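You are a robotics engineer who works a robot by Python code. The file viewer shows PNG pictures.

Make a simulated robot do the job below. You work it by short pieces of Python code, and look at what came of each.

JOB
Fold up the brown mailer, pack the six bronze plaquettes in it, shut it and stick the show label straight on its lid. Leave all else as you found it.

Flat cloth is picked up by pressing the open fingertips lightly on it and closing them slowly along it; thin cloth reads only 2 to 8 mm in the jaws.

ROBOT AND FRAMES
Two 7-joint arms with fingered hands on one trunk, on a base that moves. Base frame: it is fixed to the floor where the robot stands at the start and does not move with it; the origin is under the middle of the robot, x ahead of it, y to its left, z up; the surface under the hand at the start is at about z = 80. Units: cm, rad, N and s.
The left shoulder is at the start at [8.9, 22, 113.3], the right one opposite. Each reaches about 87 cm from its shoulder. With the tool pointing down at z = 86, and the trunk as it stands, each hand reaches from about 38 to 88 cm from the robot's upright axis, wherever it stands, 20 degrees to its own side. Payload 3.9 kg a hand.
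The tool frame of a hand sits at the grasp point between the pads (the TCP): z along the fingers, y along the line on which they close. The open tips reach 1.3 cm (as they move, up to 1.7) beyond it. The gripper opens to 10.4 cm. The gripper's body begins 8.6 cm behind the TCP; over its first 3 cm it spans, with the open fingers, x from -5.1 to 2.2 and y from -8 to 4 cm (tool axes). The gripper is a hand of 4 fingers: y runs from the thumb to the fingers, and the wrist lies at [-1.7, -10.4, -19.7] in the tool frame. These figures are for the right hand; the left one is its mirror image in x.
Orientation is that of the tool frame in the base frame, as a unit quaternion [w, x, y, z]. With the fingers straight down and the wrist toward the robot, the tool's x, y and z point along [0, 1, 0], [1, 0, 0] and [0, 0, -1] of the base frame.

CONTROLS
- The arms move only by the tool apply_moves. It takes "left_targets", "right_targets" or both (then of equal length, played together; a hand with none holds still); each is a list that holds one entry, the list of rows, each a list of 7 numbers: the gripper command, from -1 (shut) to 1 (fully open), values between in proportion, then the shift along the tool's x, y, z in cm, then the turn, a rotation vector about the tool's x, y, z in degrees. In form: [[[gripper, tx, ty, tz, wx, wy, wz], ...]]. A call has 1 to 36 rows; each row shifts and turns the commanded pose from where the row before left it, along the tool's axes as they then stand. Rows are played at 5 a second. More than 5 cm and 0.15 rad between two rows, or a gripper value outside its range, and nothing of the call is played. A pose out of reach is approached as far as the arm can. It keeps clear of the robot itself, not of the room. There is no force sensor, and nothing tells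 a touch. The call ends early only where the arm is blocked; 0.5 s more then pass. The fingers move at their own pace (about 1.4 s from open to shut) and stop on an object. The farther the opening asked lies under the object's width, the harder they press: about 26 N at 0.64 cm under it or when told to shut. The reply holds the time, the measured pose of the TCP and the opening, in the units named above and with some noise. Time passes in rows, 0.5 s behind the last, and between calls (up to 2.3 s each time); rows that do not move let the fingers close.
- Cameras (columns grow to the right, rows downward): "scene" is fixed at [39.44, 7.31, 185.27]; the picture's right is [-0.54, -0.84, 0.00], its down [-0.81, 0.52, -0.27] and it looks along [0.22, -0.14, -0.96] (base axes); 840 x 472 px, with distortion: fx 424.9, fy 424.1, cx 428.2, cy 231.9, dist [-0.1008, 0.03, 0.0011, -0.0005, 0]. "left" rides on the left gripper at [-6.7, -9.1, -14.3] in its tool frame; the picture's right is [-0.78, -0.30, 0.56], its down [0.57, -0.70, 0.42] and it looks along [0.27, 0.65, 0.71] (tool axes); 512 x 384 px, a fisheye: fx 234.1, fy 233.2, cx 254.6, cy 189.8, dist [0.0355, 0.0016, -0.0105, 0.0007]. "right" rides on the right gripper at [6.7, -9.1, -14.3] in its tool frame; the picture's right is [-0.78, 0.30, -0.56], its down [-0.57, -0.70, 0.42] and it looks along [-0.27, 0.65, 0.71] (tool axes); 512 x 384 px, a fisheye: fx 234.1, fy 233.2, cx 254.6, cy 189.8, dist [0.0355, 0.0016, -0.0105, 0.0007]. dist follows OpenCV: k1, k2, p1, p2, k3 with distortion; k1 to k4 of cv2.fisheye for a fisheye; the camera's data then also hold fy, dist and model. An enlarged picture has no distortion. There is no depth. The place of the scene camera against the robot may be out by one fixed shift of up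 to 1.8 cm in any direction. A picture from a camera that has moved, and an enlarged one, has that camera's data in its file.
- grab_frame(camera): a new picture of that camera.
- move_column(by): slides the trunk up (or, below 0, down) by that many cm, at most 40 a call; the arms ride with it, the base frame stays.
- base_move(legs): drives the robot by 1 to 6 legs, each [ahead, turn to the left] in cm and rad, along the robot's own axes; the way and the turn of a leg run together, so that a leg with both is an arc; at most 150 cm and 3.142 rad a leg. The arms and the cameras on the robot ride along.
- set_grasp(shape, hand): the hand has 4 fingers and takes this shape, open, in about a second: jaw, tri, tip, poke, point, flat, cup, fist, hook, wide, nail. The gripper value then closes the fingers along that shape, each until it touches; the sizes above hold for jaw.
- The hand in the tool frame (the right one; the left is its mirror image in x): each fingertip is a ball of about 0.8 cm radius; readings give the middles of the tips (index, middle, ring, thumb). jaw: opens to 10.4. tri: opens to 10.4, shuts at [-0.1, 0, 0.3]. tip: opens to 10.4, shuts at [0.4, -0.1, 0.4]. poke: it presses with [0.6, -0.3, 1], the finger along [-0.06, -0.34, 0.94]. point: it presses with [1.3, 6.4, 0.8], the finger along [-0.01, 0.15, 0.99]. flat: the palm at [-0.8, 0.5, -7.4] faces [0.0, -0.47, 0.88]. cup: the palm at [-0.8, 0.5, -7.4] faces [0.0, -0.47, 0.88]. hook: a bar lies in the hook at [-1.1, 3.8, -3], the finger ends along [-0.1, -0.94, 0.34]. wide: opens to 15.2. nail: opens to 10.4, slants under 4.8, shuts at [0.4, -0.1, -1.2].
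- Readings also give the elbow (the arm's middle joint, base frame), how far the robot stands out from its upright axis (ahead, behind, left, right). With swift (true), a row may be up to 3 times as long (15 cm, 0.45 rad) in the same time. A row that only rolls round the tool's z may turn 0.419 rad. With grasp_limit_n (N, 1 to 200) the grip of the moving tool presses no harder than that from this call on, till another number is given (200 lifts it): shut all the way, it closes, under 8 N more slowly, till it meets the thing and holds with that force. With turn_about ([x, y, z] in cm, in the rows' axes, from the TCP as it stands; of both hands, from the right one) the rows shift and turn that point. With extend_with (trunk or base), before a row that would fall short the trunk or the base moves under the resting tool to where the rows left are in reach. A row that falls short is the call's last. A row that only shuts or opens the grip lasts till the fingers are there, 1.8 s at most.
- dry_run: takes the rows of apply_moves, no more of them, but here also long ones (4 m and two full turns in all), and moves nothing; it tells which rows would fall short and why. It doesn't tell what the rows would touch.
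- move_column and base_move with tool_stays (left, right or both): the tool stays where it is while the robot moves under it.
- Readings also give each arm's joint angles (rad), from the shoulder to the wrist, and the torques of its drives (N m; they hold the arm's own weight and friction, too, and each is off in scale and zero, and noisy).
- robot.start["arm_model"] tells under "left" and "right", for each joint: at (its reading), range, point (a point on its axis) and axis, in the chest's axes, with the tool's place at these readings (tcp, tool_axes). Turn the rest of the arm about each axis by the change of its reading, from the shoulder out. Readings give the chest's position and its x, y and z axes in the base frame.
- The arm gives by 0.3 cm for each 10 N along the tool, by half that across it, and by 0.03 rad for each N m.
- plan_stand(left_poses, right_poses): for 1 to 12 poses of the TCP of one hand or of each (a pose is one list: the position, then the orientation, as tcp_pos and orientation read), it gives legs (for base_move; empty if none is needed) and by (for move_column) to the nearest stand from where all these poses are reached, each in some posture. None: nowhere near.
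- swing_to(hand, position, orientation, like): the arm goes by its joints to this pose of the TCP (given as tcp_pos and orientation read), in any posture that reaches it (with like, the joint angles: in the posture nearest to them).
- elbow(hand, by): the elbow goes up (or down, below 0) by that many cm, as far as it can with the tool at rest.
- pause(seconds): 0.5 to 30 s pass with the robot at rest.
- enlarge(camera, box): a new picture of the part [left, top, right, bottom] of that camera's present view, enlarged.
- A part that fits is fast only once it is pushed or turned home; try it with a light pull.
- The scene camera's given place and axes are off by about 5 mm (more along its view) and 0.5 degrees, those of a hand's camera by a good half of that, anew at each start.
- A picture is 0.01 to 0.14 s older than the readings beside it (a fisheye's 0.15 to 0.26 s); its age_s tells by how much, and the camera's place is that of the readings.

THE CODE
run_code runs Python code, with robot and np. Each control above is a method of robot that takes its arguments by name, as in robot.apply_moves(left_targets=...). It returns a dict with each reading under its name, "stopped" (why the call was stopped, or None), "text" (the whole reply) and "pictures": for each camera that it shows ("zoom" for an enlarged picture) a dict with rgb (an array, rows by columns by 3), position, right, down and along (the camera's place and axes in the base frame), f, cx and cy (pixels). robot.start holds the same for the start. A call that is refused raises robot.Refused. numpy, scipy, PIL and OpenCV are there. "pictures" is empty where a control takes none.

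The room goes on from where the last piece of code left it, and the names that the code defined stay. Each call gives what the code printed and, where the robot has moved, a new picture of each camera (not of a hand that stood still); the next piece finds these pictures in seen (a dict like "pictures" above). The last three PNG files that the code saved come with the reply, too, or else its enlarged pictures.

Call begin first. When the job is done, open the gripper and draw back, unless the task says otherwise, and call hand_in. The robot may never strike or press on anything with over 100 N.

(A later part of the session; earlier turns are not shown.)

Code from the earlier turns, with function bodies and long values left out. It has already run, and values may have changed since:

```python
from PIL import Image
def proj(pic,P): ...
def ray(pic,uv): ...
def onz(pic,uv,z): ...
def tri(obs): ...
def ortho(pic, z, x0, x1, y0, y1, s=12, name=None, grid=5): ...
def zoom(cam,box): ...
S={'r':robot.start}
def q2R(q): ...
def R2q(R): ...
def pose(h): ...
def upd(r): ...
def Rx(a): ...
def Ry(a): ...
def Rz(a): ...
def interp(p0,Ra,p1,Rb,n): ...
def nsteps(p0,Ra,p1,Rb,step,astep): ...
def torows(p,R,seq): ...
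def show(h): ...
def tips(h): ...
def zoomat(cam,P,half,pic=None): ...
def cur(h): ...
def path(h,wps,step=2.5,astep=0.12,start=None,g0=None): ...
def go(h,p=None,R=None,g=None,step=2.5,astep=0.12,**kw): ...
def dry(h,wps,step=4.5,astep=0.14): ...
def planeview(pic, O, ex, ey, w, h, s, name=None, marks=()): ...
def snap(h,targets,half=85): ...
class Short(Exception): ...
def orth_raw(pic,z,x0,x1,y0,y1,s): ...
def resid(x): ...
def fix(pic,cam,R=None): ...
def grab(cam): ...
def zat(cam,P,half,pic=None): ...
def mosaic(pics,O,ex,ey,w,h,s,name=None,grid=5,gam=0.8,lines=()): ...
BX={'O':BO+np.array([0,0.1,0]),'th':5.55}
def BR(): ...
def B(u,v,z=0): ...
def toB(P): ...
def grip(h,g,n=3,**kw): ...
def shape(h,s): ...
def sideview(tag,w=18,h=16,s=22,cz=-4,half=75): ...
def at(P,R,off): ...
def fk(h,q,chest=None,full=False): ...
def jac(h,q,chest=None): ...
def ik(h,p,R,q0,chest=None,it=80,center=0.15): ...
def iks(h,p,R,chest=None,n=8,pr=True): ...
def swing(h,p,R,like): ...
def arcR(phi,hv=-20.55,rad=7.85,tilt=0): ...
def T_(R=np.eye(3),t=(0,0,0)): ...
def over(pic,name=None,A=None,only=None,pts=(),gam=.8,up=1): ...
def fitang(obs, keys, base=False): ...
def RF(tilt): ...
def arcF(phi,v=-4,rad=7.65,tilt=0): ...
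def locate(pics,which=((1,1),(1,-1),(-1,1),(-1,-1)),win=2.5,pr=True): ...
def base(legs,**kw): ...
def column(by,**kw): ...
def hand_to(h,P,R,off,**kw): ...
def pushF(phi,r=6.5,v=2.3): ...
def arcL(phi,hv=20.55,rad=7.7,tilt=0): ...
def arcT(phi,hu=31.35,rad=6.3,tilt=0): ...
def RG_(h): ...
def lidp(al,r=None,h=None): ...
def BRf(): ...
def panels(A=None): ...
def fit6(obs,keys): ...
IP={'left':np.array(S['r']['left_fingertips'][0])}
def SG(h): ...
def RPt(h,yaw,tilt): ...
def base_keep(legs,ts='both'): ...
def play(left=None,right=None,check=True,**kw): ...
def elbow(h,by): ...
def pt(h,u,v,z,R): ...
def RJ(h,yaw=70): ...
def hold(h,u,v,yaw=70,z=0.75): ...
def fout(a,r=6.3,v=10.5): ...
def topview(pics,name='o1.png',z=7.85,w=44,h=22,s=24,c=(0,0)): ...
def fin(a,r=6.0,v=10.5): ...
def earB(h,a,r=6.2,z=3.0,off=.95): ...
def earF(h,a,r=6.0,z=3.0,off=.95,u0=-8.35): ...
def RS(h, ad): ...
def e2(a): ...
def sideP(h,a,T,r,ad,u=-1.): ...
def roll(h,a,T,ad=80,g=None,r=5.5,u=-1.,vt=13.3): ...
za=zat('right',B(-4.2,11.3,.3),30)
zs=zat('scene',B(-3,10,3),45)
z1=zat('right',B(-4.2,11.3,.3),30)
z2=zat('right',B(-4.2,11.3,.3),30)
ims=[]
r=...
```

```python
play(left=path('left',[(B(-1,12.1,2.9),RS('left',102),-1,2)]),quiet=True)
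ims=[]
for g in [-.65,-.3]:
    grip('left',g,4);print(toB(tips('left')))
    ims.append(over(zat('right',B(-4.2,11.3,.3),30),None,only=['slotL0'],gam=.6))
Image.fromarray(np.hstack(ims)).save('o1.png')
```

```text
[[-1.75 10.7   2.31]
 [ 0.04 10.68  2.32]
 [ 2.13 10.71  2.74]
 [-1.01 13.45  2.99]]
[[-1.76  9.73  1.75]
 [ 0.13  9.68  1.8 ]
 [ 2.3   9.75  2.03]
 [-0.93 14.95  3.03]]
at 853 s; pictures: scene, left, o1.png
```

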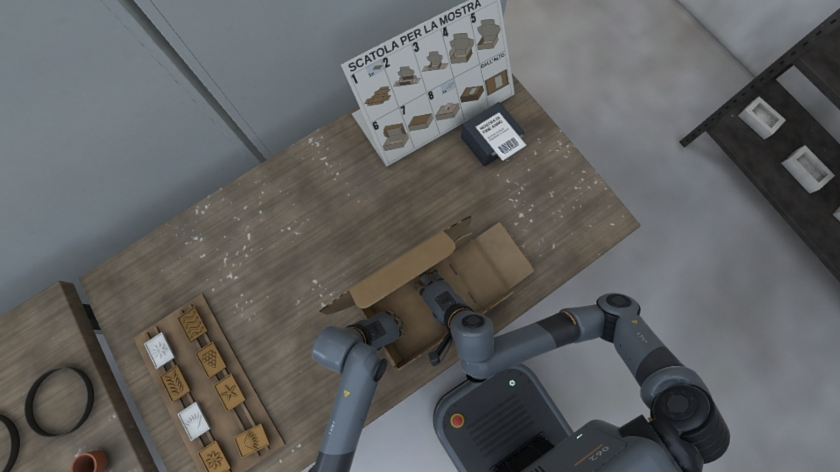

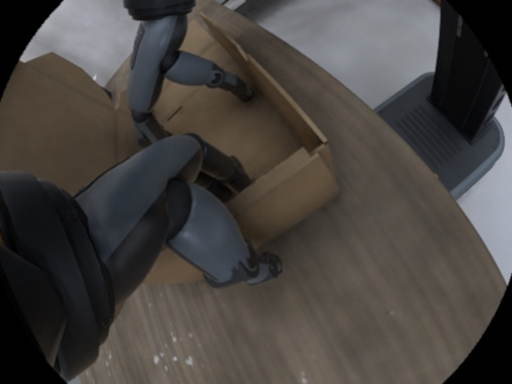

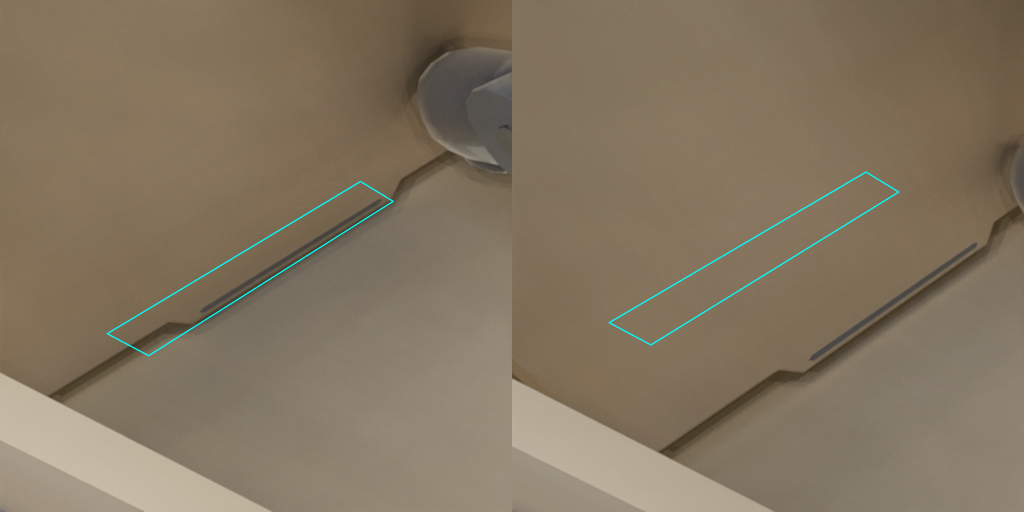

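```python
r=play(left=path('left',[(B(-1,12.15,2.9),RS('left',92),-1,6),(None,None,-1,4)]));print(toB(tips('left')))
za=zat('right',B(-7.6,12,7.8),30);zb=zat('left',B(-7.6,12,7.8),30)
A=dict(L1=90,L2=90,L3=90,F=84)
Image.fromarray(np.hstack([over(za,None,A,only=['L2','FL'],gam=.6),over(zb,None,A,only=['L2','FL'],gam=.6)])).save('o1.png')
print(toB(za['position']),toB(zb['position']))
```

```text
left t 857.2 pos [46.35 15.42 82.73] err [ 0.06  0.25 -0.17] rot err [ 0.18 -0.23 -0.21] w 1.29 q [ 0.43  0.88 -0.42  2.02  1.46 -1.43 -0.76]
[[-1.71 11.16  2.39]
 [ 0.16 11.13  2.28]
 [ 2.16 11.    2.72]
 [-1.02 13.01  2.8 ]]
[-10.29   3.81  15.64] [-7.61 21.31 17.54]
at 858 s; pictures: scene, left, o1.png
```

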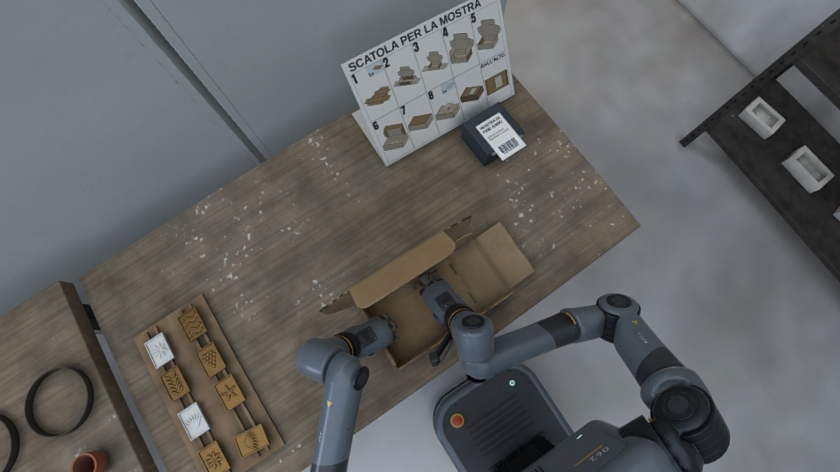

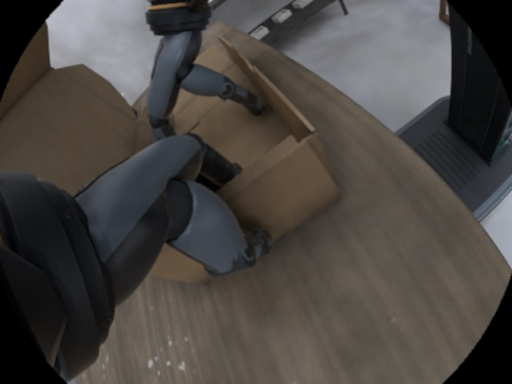

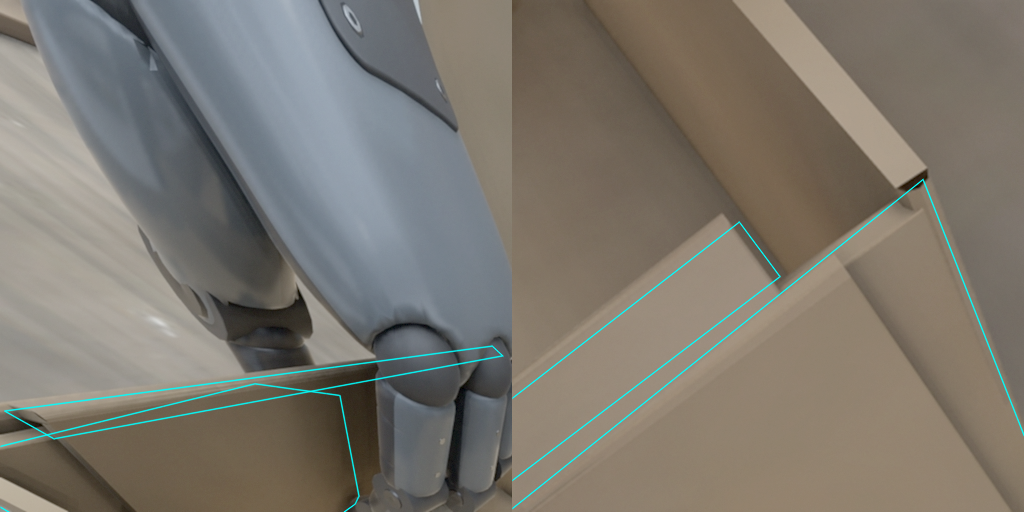

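```python
r=play(left=path('left',[(None,None,-1,2)]),grasp_limit_n=12,quiet=True)
p,R=cur('right')
play(right=path('right',[(p+[0,0,1.6],R)],.4)+path('right',[(B(-1.5,-4,4),R,.4),(B(-3,-5,12),R),(B(-9,-6,14),R)],1.5,start=(p+[0,0,1.6],R)))
shape('right','point');grip('right',1,4);print(S['r']['right_fingertips'])
IP['right']=np.array(S['r']['right_fingertips'][0])
Rq=RPt('right',25,-8)
dry('right',[pt('right',-8,5,14,Rq),pt('right',-6,11.8,11,Rq),pt('right',-6,11.8,8,Rq)])
zs=zat('scene',B(-3,8,7),80);topview([zs],w=26,h=22,s=28,c=(0,8),z=8.2)
print(toB(tips('left')))
```

```text
DRY: ['right hand would fall short: row 17 (row 17: joint 4, 6 at its end (1 is at the shoulder); short by 0.6 cm and 0.0 rad; another posture of the arm reaches the last pose; with extend_with the robot looks for a place from which the rows are in reach)', 'right fingertips at the last pose, as now bent (base frame): [[44.2, -1.9, 93.8], [44.4, -4.2, 93.8], [44.3, -6.6, 94.1], [32.7, -3.0, 93.7]]']
Traceback (most recent call last):
  File "code102", line 4, in <module>
    play(right=path('right',[(p+[0,0,1.6],R)],.4)+path('right',[(B(-1.5,-4,4),R,.4),(B(-3,-5,12),R),(B(-9,-6,14),R)],1.5,start=(p+[0,0,1.6],R)))
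    ~~~~^^^^^^^^^^^^^^^^^^^^^^^^^^^^^^^^^^^^^^^^^^^^^^^^^^^^^^^^^^^^^^^^^^^^^^^^^^^^^^^^^^^^^^^^^^^^^^^^^^^^^^^^^^^^^^^^^^^^^^^^^^^^^^^^^^^^^^^^
  File "code75", line 14, in play
    print('DRY:',t.split('\n')[0:2]);raise Short()
                                     ^^^^^^^^^^^^^
Short
at 862 s; pictures: scene
```

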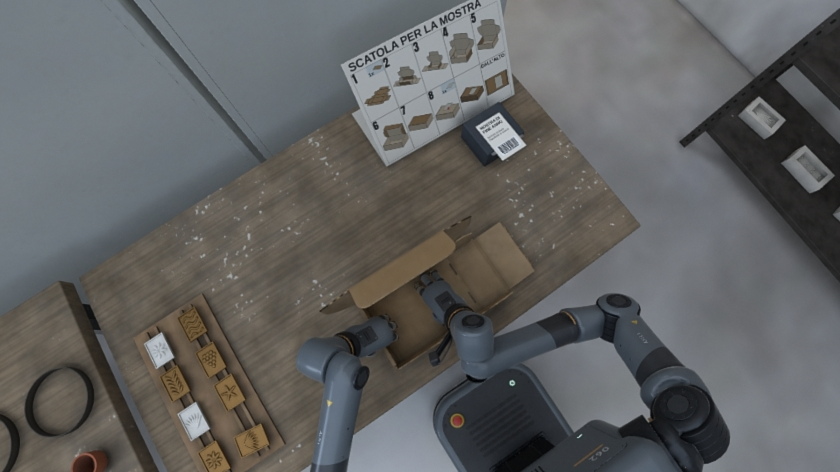

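```python
p,R=cur('right')
play(right=path('right',[(p+[0,0,1.6],R)],.4)+path('right',[(B(-1.5,-4,4),R,.4),(B(-3,-5,11),R),(B(-4.5,-4,13),RPt('right',20,-4))],1.5,start=(p+[0,0,1.6],R)))
base([[-5,0]],tool_stays='left')
shape('right','point');grip('right',1,4);print(S['r']['right_fingertips'])
IP['right']=np.array(S['r']['right_fingertips'][0])
Rq=RPt('right',25,-8)
dry('right',[pt('right',-7,5,13,Rq),pt('right',-6,11.8,11,Rq),pt('right',-6,11.8,8,Rq)])
zs=zat('scene',B(-3,8,7),80);topview([zs],w=26,h=22,s=28,c=(0,8),z=8.2)
print(toB(tips('left')))
```

```text
right t 867.2 pos [42.89 -1.   93.1 ] err [-0.03  0.    0.1 ] rot err [-0.12  0.09 -0.13] w 7.26 q [ 0.64  0.49 -0.75  2.33  0.5  -1.86  0.88]
base [-7.36, -0.27, 0.001] None []
[[1.37, 6.33, -0.02], [-1.11, -0.62, -5.58], [-2.98, -0.95, -6.03], [1.75, 2.97, -2.62]]
right every row is in reach
right fingertips at the last pose, as now bent (base frame): [[41.4, 14.8, 88.0], [36.9, 10.0, 94.6], [37.5, 8.1, 95.1], [38.6, 14.0, 91.1]]
[[-1.63 10.82  2.48]
 [ 0.21 10.98  2.47]
 [ 2.27 10.93  2.73]
 [-0.95 13.01  2.77]]
at 872 s; pictures: scene, right, o1.png
```

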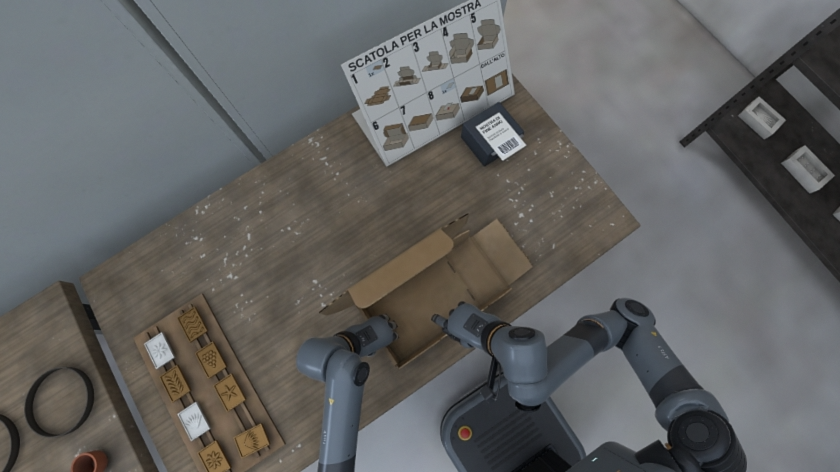

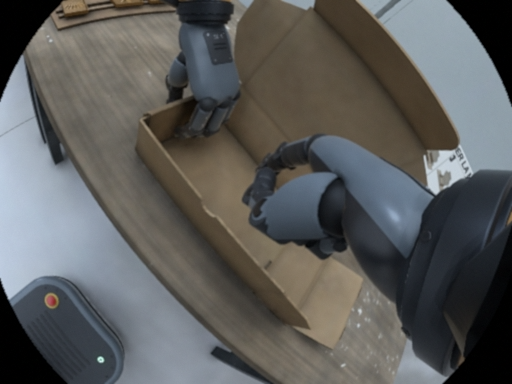

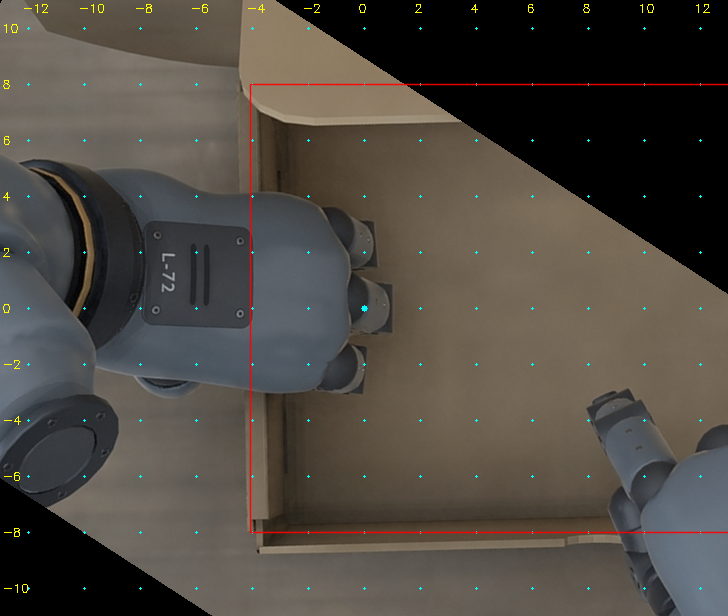

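```python
piv=B(-1,12,0);BX['th']+=1.6;BX['O']=piv-BR()@[-1,12,0]
zs=zat('scene',B(-1,2,3),100);locate([zs],which=((1,-1),(-1,-1)),win=1.2)
Rq=RPt('right',25,-8)
play(right=path('right',[pt('right',-7,5,13,Rq),pt('right',-5.8,11.85,11,Rq)],1.5))
zs=zat('scene',B(-3,8,7),80);topview([zs],w=20,h=16,s=30,c=(-3,10),z=8.3)
for z in [9.7,9.4,9.1,8.8]:
    r=play(right=path('right',[pt('right',-5.8,11.85,z,Rq)],.4),quiet=True);print(z,toB(tips('right')[0]),pose('right')[0]-cur('right')[0],np.array(r['right_joint torques']))
zb=zat('left',B(-6.5,12,7.8),35);za=zat('right',B(-6,12,6),45)
Image.fromarray(np.hstack([over(za,None,only=[],gam=.6),over(zb,None,only=[],gam=.6)])).save('o2.png')
```

```text
too few [[ -4.2  -11.72]] [[ -4.2  -11.75]]
right t 874.0 pos [36.64 10.62 91.95] err [ 0.1  -0.01  0.09] rot err [0.01 0.34 0.  ] w 0.02 q [ 0.95  0.35 -0.99  2.08  0.65 -1.76  1.06]
9.7 [-5.75 11.94  9.72] [0.05 0.09 0.02] [14.16 -0.64  8.23  3.46 -1.22  0.49  0.01]
9.4 [-5.74 11.88  9.52] [0.07 0.03 0.12] [13.93  0.06  8.43  3.78 -1.27  0.42  0.03]
9.1 [-5.67 11.84  9.22] [ 0.14 -0.01  0.12] [13.91  0.31  8.16  3.5  -1.2   0.42  0.04]
8.8 [-5.61 11.85  8.97] [0.03 0.01 0.22] [12.48  1.22  7.19  3.08 -1.02  0.04  0.01]
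at 877 s; pictures: scene, right, o1.png, o2.png
```

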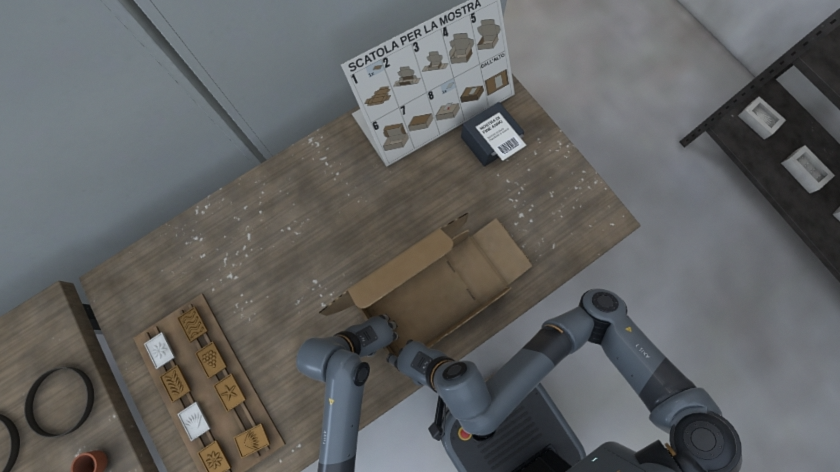

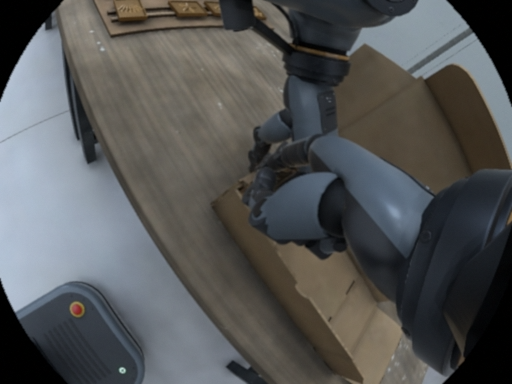

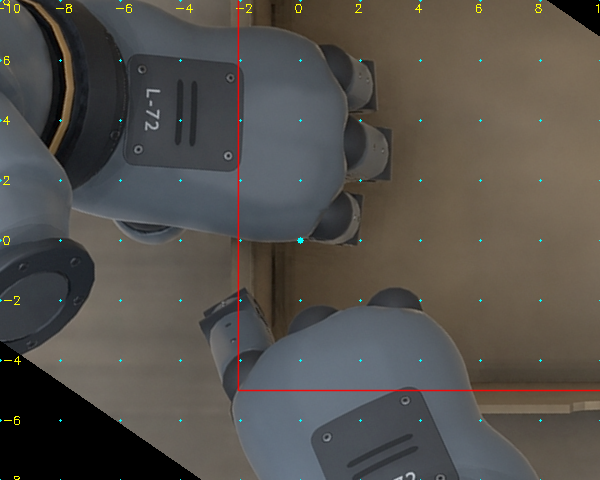

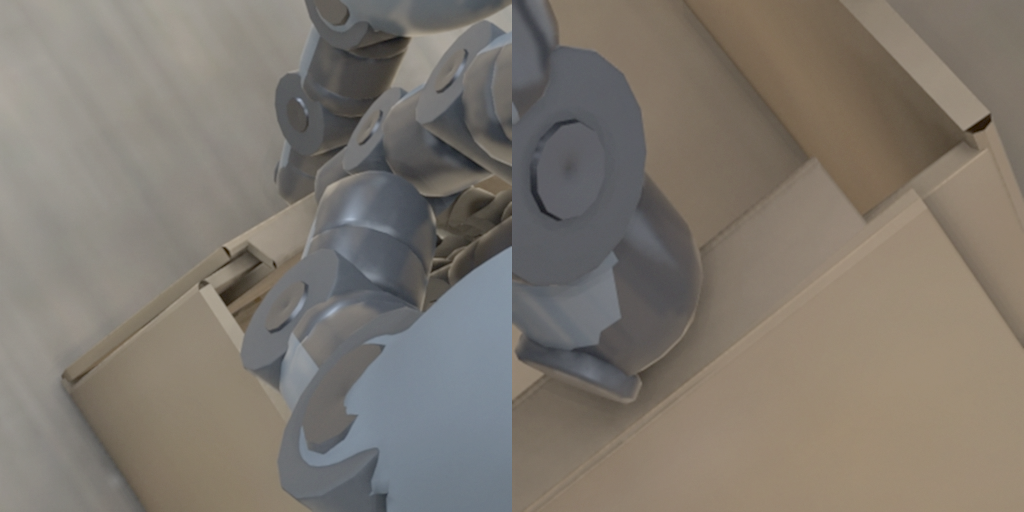

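```python
for z in [8.55,8.3,8.05,7.8]:
    r=play(right=path('right',[pt('right',-5.8,11.8,z,Rq)],.4),quiet=True);print(z,toB(tips('right')[0]),pose('right')[0]-cur('right')[0],np.array(r['right_fingertips'][0]),np.array(r['right_joint torques']))
zb=zat('left',B(-6.5,12,7.8),35);za=zat('right',B(-7,12,7.5),30)
Image.fromarray(np.hstack([over(za,None,only=[],gam=.6),over(zb,None,only=[],gam=.6)])).save('o2.png');print(toB(tips('left')))
```

```text
8.55 [-5.66 11.88  9.08] [0.21 0.13 0.43] [ 1.33  6.24 -0.03] [11.54  2.31  6.33  2.09 -0.7  -0.39  0.02]
8.3 [-5.61 11.93  8.96] [0.09 0.12 0.55] [1.31 6.42 0.  ] [10.11  2.63  4.92  0.99 -0.15 -0.61 -0.08]
8.05 [-5.58 11.99  9.08] [0.14 0.13 0.79] [ 1.36  6.41 -0.07] [ 8.97  3.47  3.88  0.75  0.17 -1.05 -0.04]
7.8 [-5.74 12.07  8.79] [0.03 0.21 0.82] [1.36 6.37 0.04] [ 7.61  4.41  2.98 -0.17  0.52 -1.46 -0.07]
[[-1.7  10.83  2.49]
 [ 0.14 10.94  2.49]
 [ 2.2  10.83  2.74]
 [-0.96 13.    2.78]]
at 879 s; pictures: scene, right, o2.png
```

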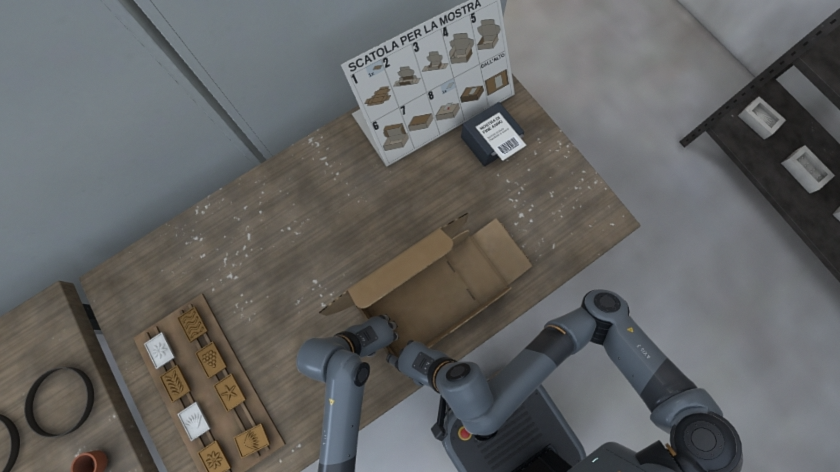

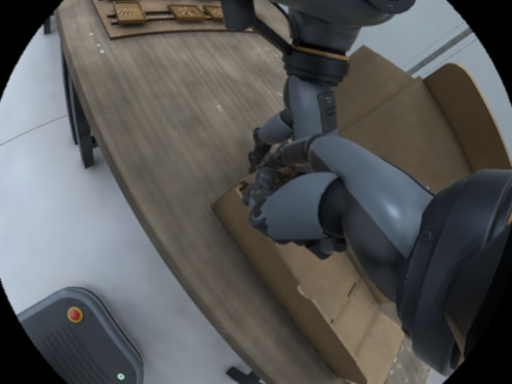

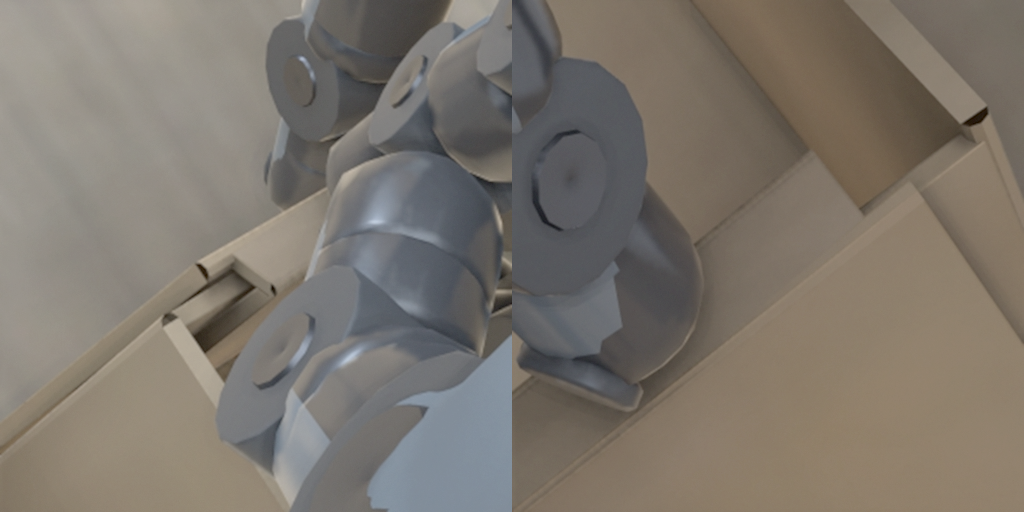

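```python
r=play(left=path('left',[(None,None,-1,5)]),grasp_limit_n=26);print(toB(tips('left')),toB(tips('right')[0]))
robot.pause(seconds=1)
play(right=path('right',[pt('right',-5.8,11.8,10.5,Rq)],.5)+path('right',[pt('right',-5,2,12,Rq),pt('right',1,-3,11,RPt('right',45,10))],1.5,start=pt('right',-5.8,11.8,10.5,Rq)))
za=zat('right',B(-4.2,11.5,.5),22);zb=zat('right',B(4.2,11.5,.5),22)
Image.fromarray(np.hstack([over(za,None,only=['slotL0'],gam=.6),over(zb,None,only=['slotL1'],gam=.6)])).save('o2.png');print(toB(za['position']))
```

```text
left t 880.5 pos [46.34 15.19 82.77] err [-0.06 -0.05 -0.06] rot err [-0.12  0.11  0.12] w 1.12 q [ 0.57  0.81 -0.47  1.81  1.47 -1.46 -0.83]
[[-1.82 10.88  2.39]
 [ 0.17 10.9   2.39]
 [ 1.99 10.8   2.65]
 [-0.89 12.9   2.75]] [-5.69 12.11  8.8 ]
right t 886.5 pos [45.64 -5.33 89.93] err [0.06 0.06 0.05] rot err [-0.15 -0.05 -0.29] w 0.02 q [ 0.53  0.85 -0.63  2.22  0.84 -1.11  0.31]
[-15.55 -11.81  22.54]
at 887 s; pictures: scene, right, o2.png
```

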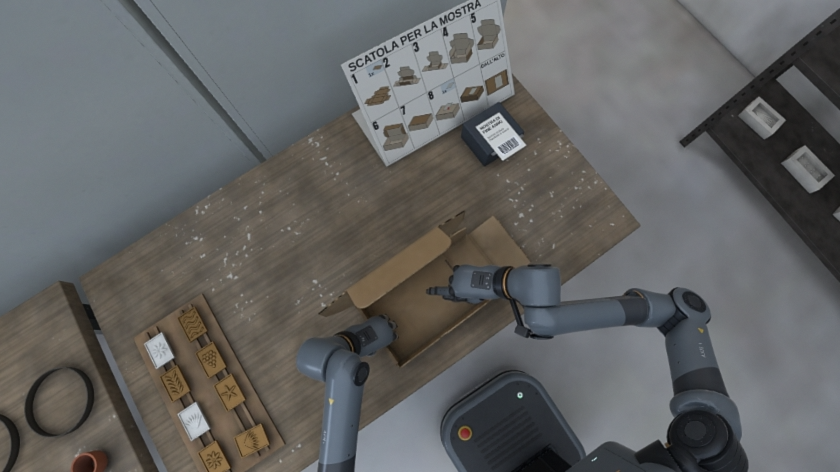

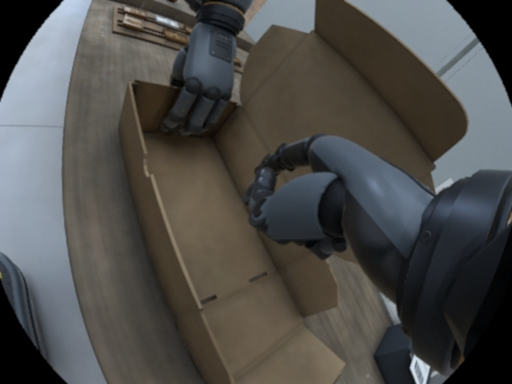

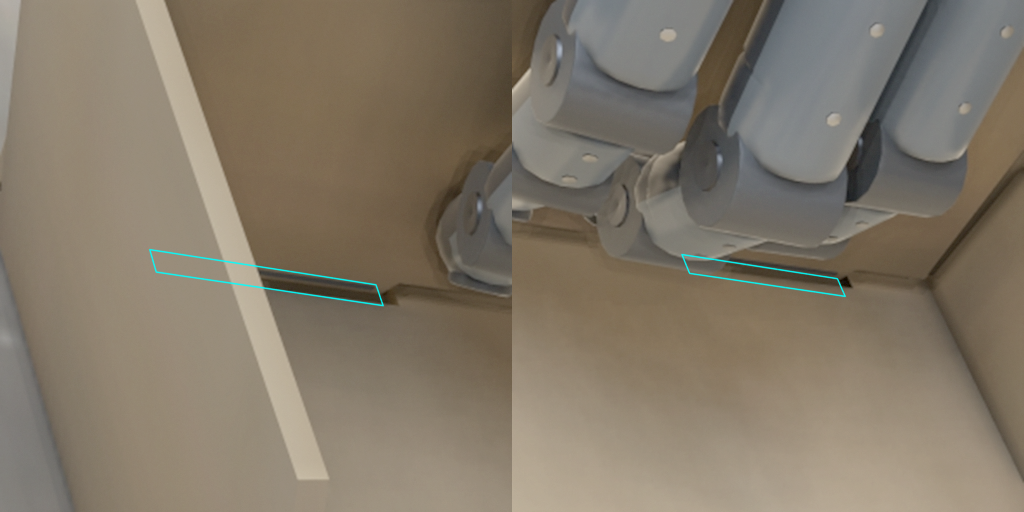

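```python
grip('left',-.45,4);print(toB(tips('left')))
za=zat('right',B(-2,11.5,1.5),35);zb=zat('right',B(4.2,11.5,.5),22)
Image.fromarray(np.hstack([over(za,None,only=['slotL0'],gam=.6),over(zb,None,only=['slotL1'],gam=.6)])).save('o2.png')
```

```text
[[-1.99  9.8   2.29]
 [ 0.04  9.87  2.24]
 [ 2.    9.95  2.56]
 [-0.97 14.48  2.48]]
at 889 s; pictures: scene, left, o2.png
```

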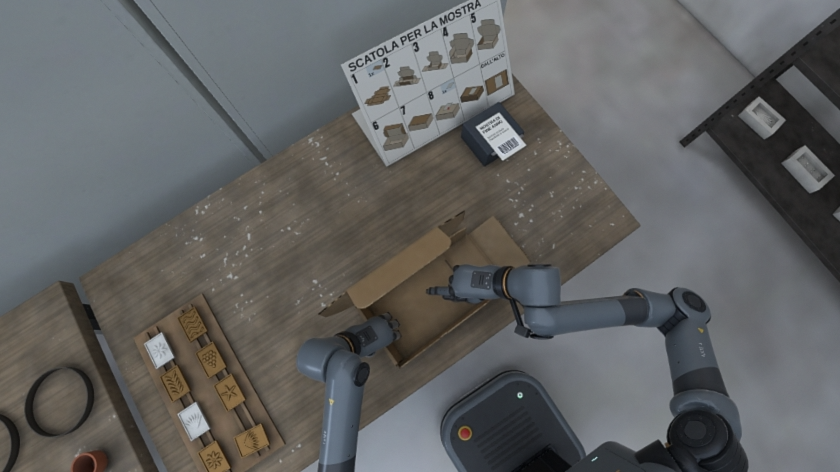

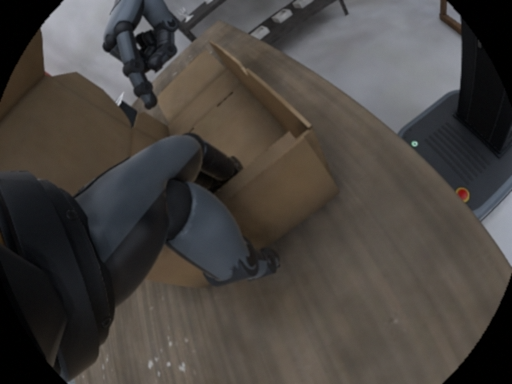

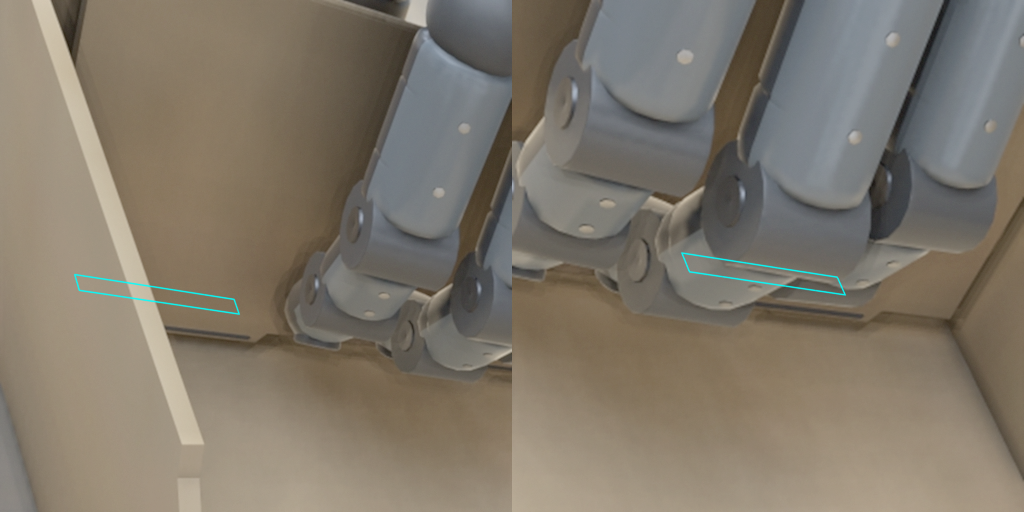

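```python
r=play(left=path('left',[(None,None,-1,5),(None,None,-1,3)]));print(toB(tips('left')))
Rl=RS('right',48)
play(right=path('right',[(B(0,-8,11),RS('right',70)),(B(1.5,-4,6),Rl)],2))
zs=zat('scene',B(-1,6,3),90);topview([zs],w=26,h=20,s=26,c=(0,6),z=.3)
za=zat('right',B(-4.2,11.5,1),18);zb=zat('right',B(-3,11.5,4),50)
Image.fromarray(np.hstack([over(za,None,only=['slotL0'],gam=.6),over(zb,None,only=[],gam=.6)])).save('o2.png');print(toB(za['position']))
```

```text
left t 891.3 pos [46.28 15.23 82.77] err [-0.12 -0.01 -0.06] rot err [-0.    0.23  0.12] w 1.24 q [ 0.57  0.81 -0.47  1.81  1.47 -1.46 -0.82]
[[-1.79 11.    2.36]
 [ 0.03 10.92  2.37]
 [ 1.92 10.88  2.77]
 [-0.94 12.93  2.8 ]]
right t 894.6 pos [49.65 -0.75 85.99] err [ 0.29  0.13 -0.01] rot err [0.09 0.2  0.01] w 0.02 q [ 0.61  0.53 -0.4   1.46  1.99 -1.21 -1.23]
[ -5.06 -20.57  10.37]
at 895 s; pictures: scene, right, left, o1.png, o2.png
```

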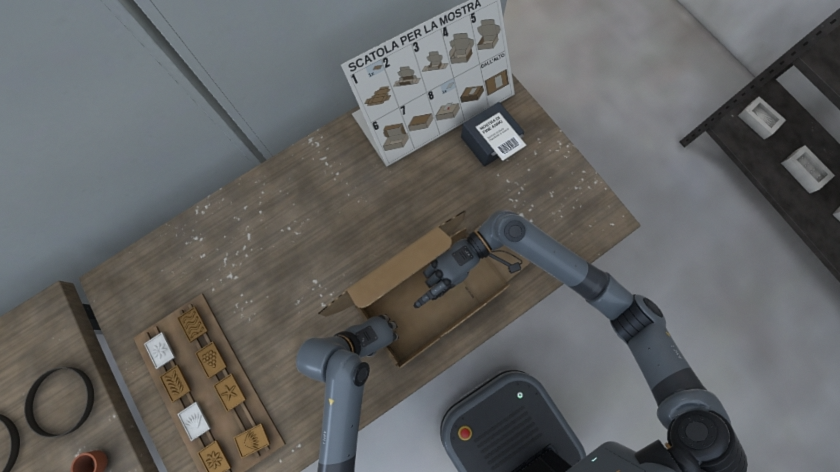

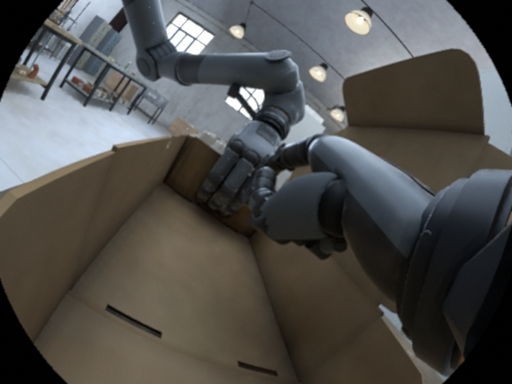

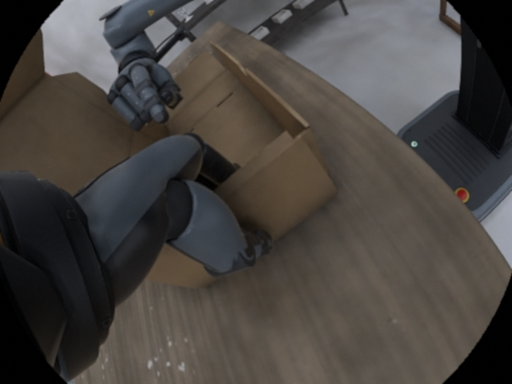

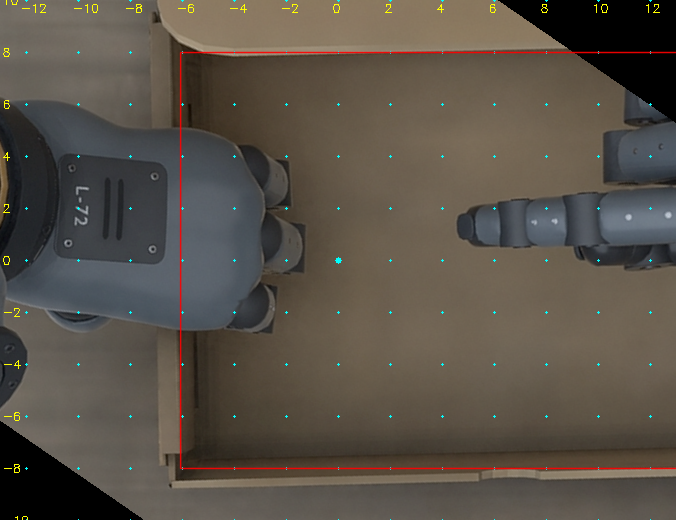

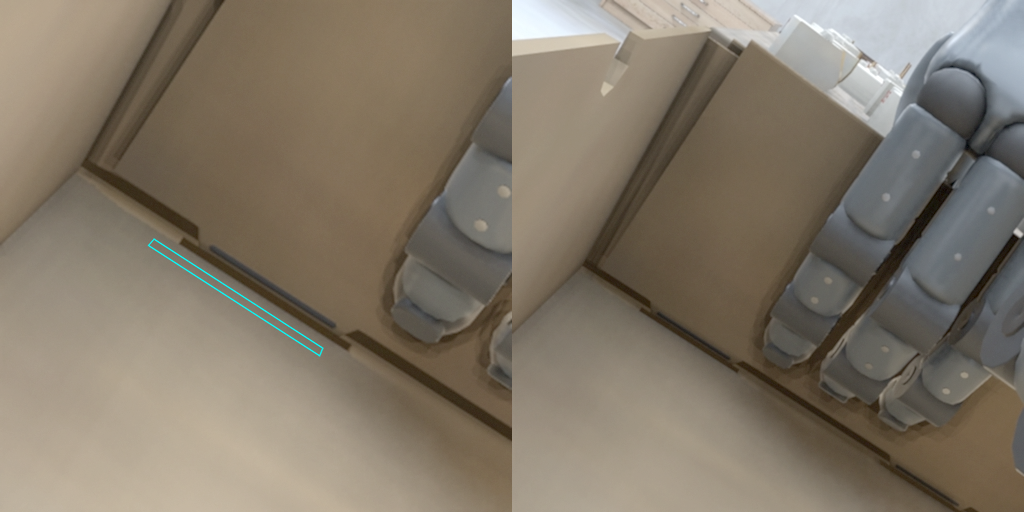

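```python
play(right=path('right',[(B(-2,-6,11),RS('right',70)),pt('right',-4,0,13,RPt('right',45,10))],2),quiet=True)
Rq=RPt('right',35,12)
play(left=path('left',[(None,None,-1,2)]),grasp_limit_n=14,quiet=True)
zs=zat('scene',B(-3,8,7),60);topview([zs],w=14,h=18,s=40,c=(0,11),z=8.25)
play(right=path('right',[pt('right',-5.8,11.55,11,Rq)],1.5))
for z in [9.6,9.2,8.8,8.4,8.1,7.8]:
    r=play(right=path('right',[pt('right',-5.8,11.5,z,Rq)],.4),quiet=True);print(z,toB(tips('right')[0]),pose('right')[0]-cur('right')[0],np.array(r['right_fingertips'][0]),np.array(r['right_joint torques']))
zb=zat('left',B(-6.5,12,7.8),35);za=zat('right',B(-7,12,7.5),30)
Image.fromarray(np.hstack([over(za,None,only=[],gam=.6),over(zb,None,only=[],gam=.6)])).save('o2.png');print(toB(tips('left')))
```

```text
right t 900.6 pos [37.59  9.5  89.62] err [ 0.19 -0.08 -0.04] rot err [ 0.01 -0.07  0.19] w 0.02 q [ 0.68  0.5  -1.06  2.25  0.24 -1.38  0.86]
9.6 [-5.71 11.36  9.61] [ 0.09 -0.06 -0.  ] [ 1.29  6.3  -0.03] [11.66 -0.03  7.56  5.05 -1.26  0.75  0.01]
9.2 [-5.66 11.45  9.29] [0.14 0.03 0.1 ] [ 1.29  6.3  -0.03] [11.72 -1.06  7.09  4.7  -1.35  0.77  0.13]
8.8 [-5.59 11.57  9.07] [0.1  0.05 0.14] [ 1.3   6.47 -0.09] [11.04 -0.18  6.53  4.08 -1.07  0.67  0.03]
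8.4 [-5.41 11.6   8.85] [0.26 0.11 0.28] [ 1.3   6.47 -0.09] [ 9.67  0.53  5.06  3.96 -0.35  0.26 -0.09]
8.1 [-5.49 11.58  8.79] [0.17 0.04 0.45] [ 1.34  6.52 -0.09] [ 8.73  1.47  3.62  2.16  0.13 -0.27 -0.09]
7.8 [-5.59 11.58  8.66] [0.09 0.04 0.57] [ 1.34  6.52 -0.09] [ 7.41  1.7   2.83  2.23  0.51 -0.49 -0.13]
[[-1.79 11.16  2.23]
 [ 0.2  11.19  2.36]
 [ 2.08 11.15  2.57]
 [-0.9  13.25  2.4 ]]
at 905 s; pictures: scene, right, left, o1.png, o2.png
```

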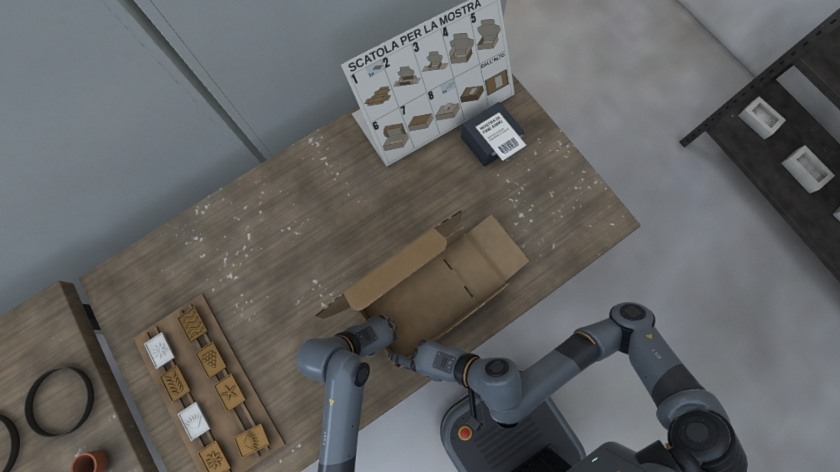

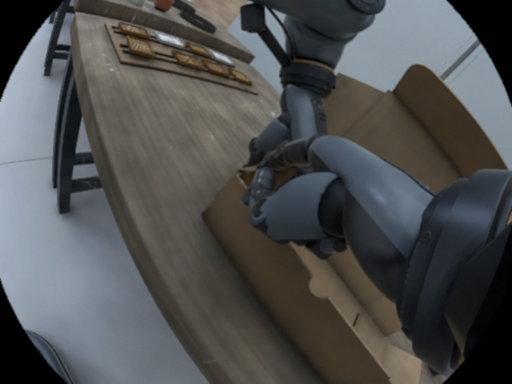

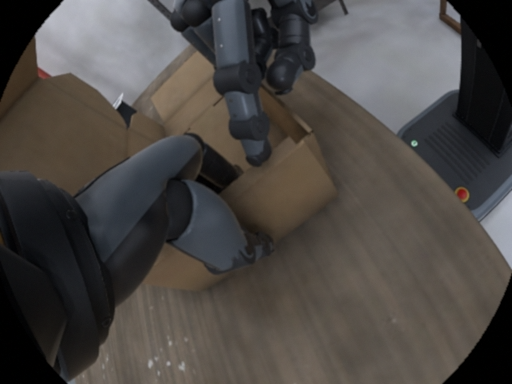

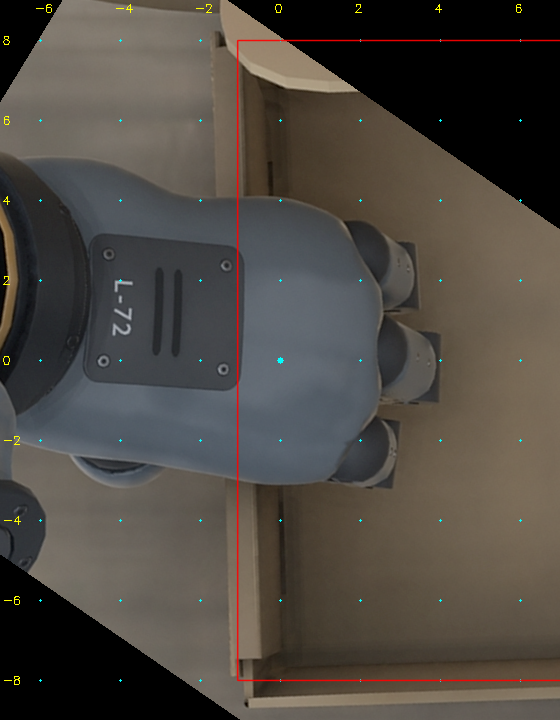

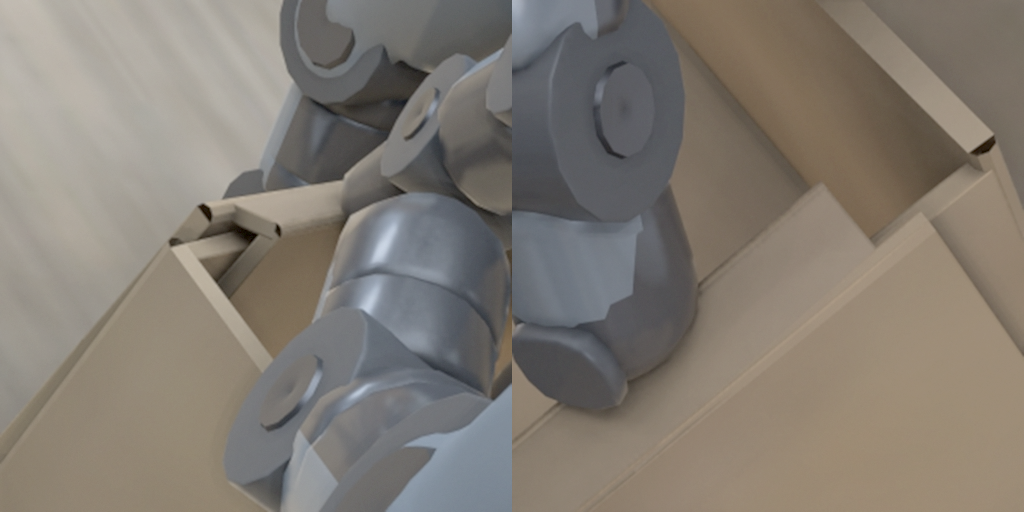

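```python
z0=zat('scene',B(0,10,4),60)
grip('left',-.62,4);print(toB(tips('left')),toB(tips('right')[0]))
z1=zat('scene',B(0,10,4),60);za=zat('right',B(-7,12,7.5),30)
grip('left',-.35,4);print(toB(tips('left')),toB(tips('right')[0]))
z2=zat('scene',B(0,10,4),60);zb=zat('right',B(-7,12,7.5),30)
ims=[mosaic([z],B(3,11,.3),-BR()[:,1],BR()[:,0],7,10,50,grid=1,gam=.55) for z in(z0,z1,z2)]
Image.fromarray(np.hstack(ims)).save('o1.png')
Image.fromarray(np.hstack([over(za,None,only=[],gam=.6),over(zb,None,only=[],gam=.6)])).save('o2.png')
```

```text
[[-1.93 10.45  2.34]
 [ 0.01 10.61  2.41]
 [ 2.04 10.51  2.64]
 [-0.99 13.8   2.63]] [-5.5  11.41  8.85]
[[-2.06  9.81  2.29]
 [-0.03  9.7   2.27]
 [ 2.11  9.63  2.64]
 [-1.05 14.71  2.57]] [-5.55 11.53  8.73]
at 910 s; pictures: scene, left, o1.png, o2.png
```

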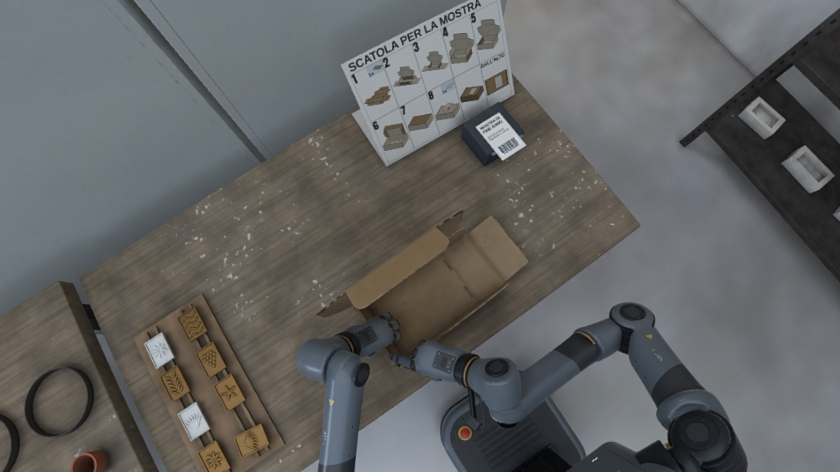

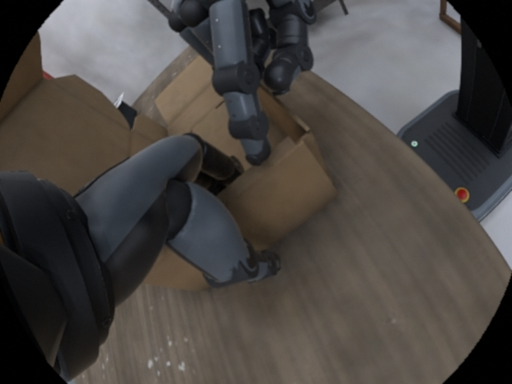

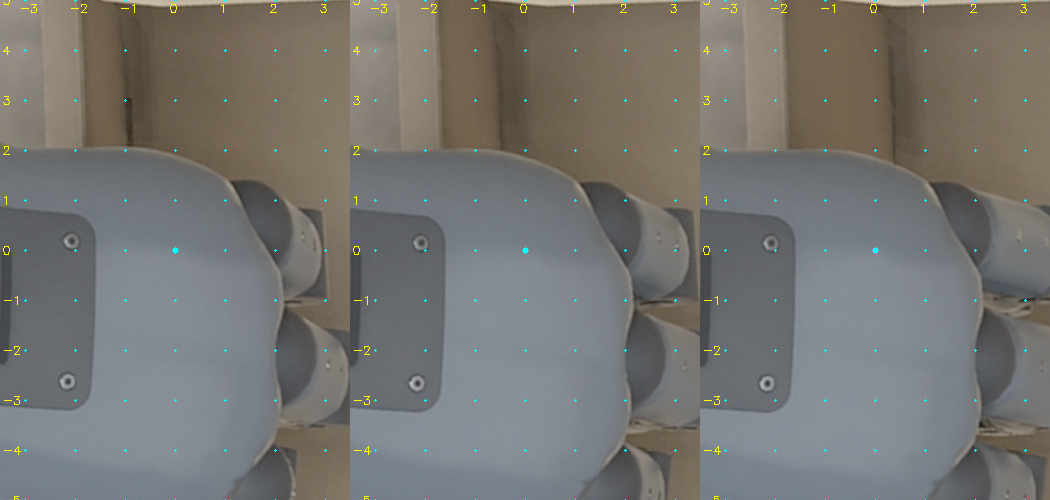

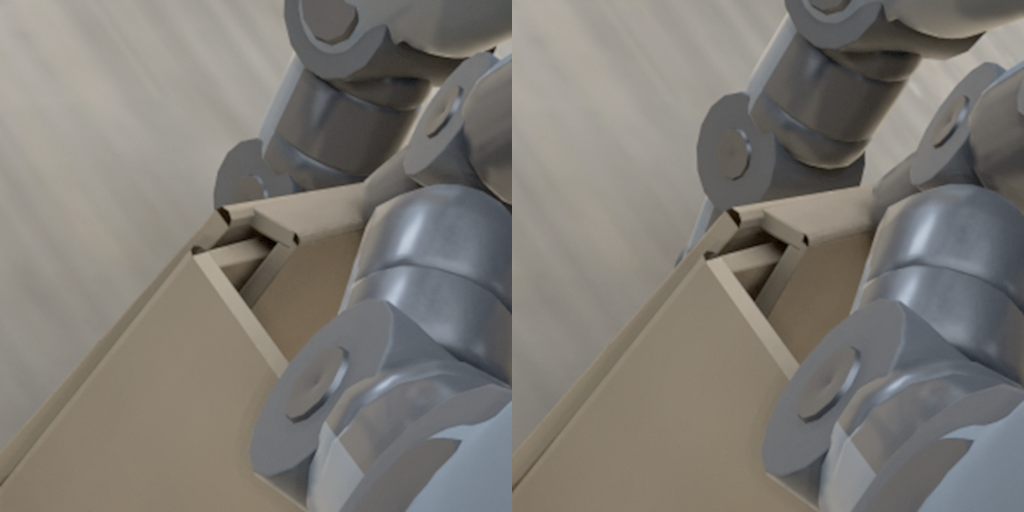

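```python
import inspect
ps={c:grab(c) for c in ['scene','left','right']}
Image.fromarray(ps['scene']['rgb']).save('o1.png')
Image.fromarray(np.concatenate([ps['left']['rgb'],ps['right']['rgb']],1)).save('o2.png')
z=zat('scene',B(0,6,4),16,ps['scene']);Image.fromarray(z['rgb']).save('o3.png')
show('left');show('right');print(toB(tips('left')),toB(tips('right')))
```

```text
left t 909.5 pos [46.2  15.27 82.81] x [1.   0.01 0.  ] y [ 0.01 -1.   -0.04] z [ 0.    0.04 -1.  ] w 3.34 q [0.567, 0.812, -0.466, 1.813, 1.47, -1.459, -0.824] elb [16.75, 40.53, 96.91]
right t 909.5 pos [37.65  9.64 87.23] x [-0.6   0.8   0.01] y [0.78 0.58 0.24] z [ 0.18  0.15 -0.97] w 0.01 q [0.618, 0.511, -1.094, 2.217, 0.159, -1.283, 0.876] elb [18.43, -32.16, 91.72]
[[-2.06  9.81  2.29]
 [-0.03  9.7   2.27]
 [ 2.11  9.63  2.64]
 [-1.05 14.71  2.57]] [[ -5.55  11.53   8.73]
 [-10.75   4.86  12.49]
 [-10.02   3.08  12.83]
 [ -8.97   9.63  10.5 ]]
at 910 s; pictures: o1.png, o2.png, o3.png
```

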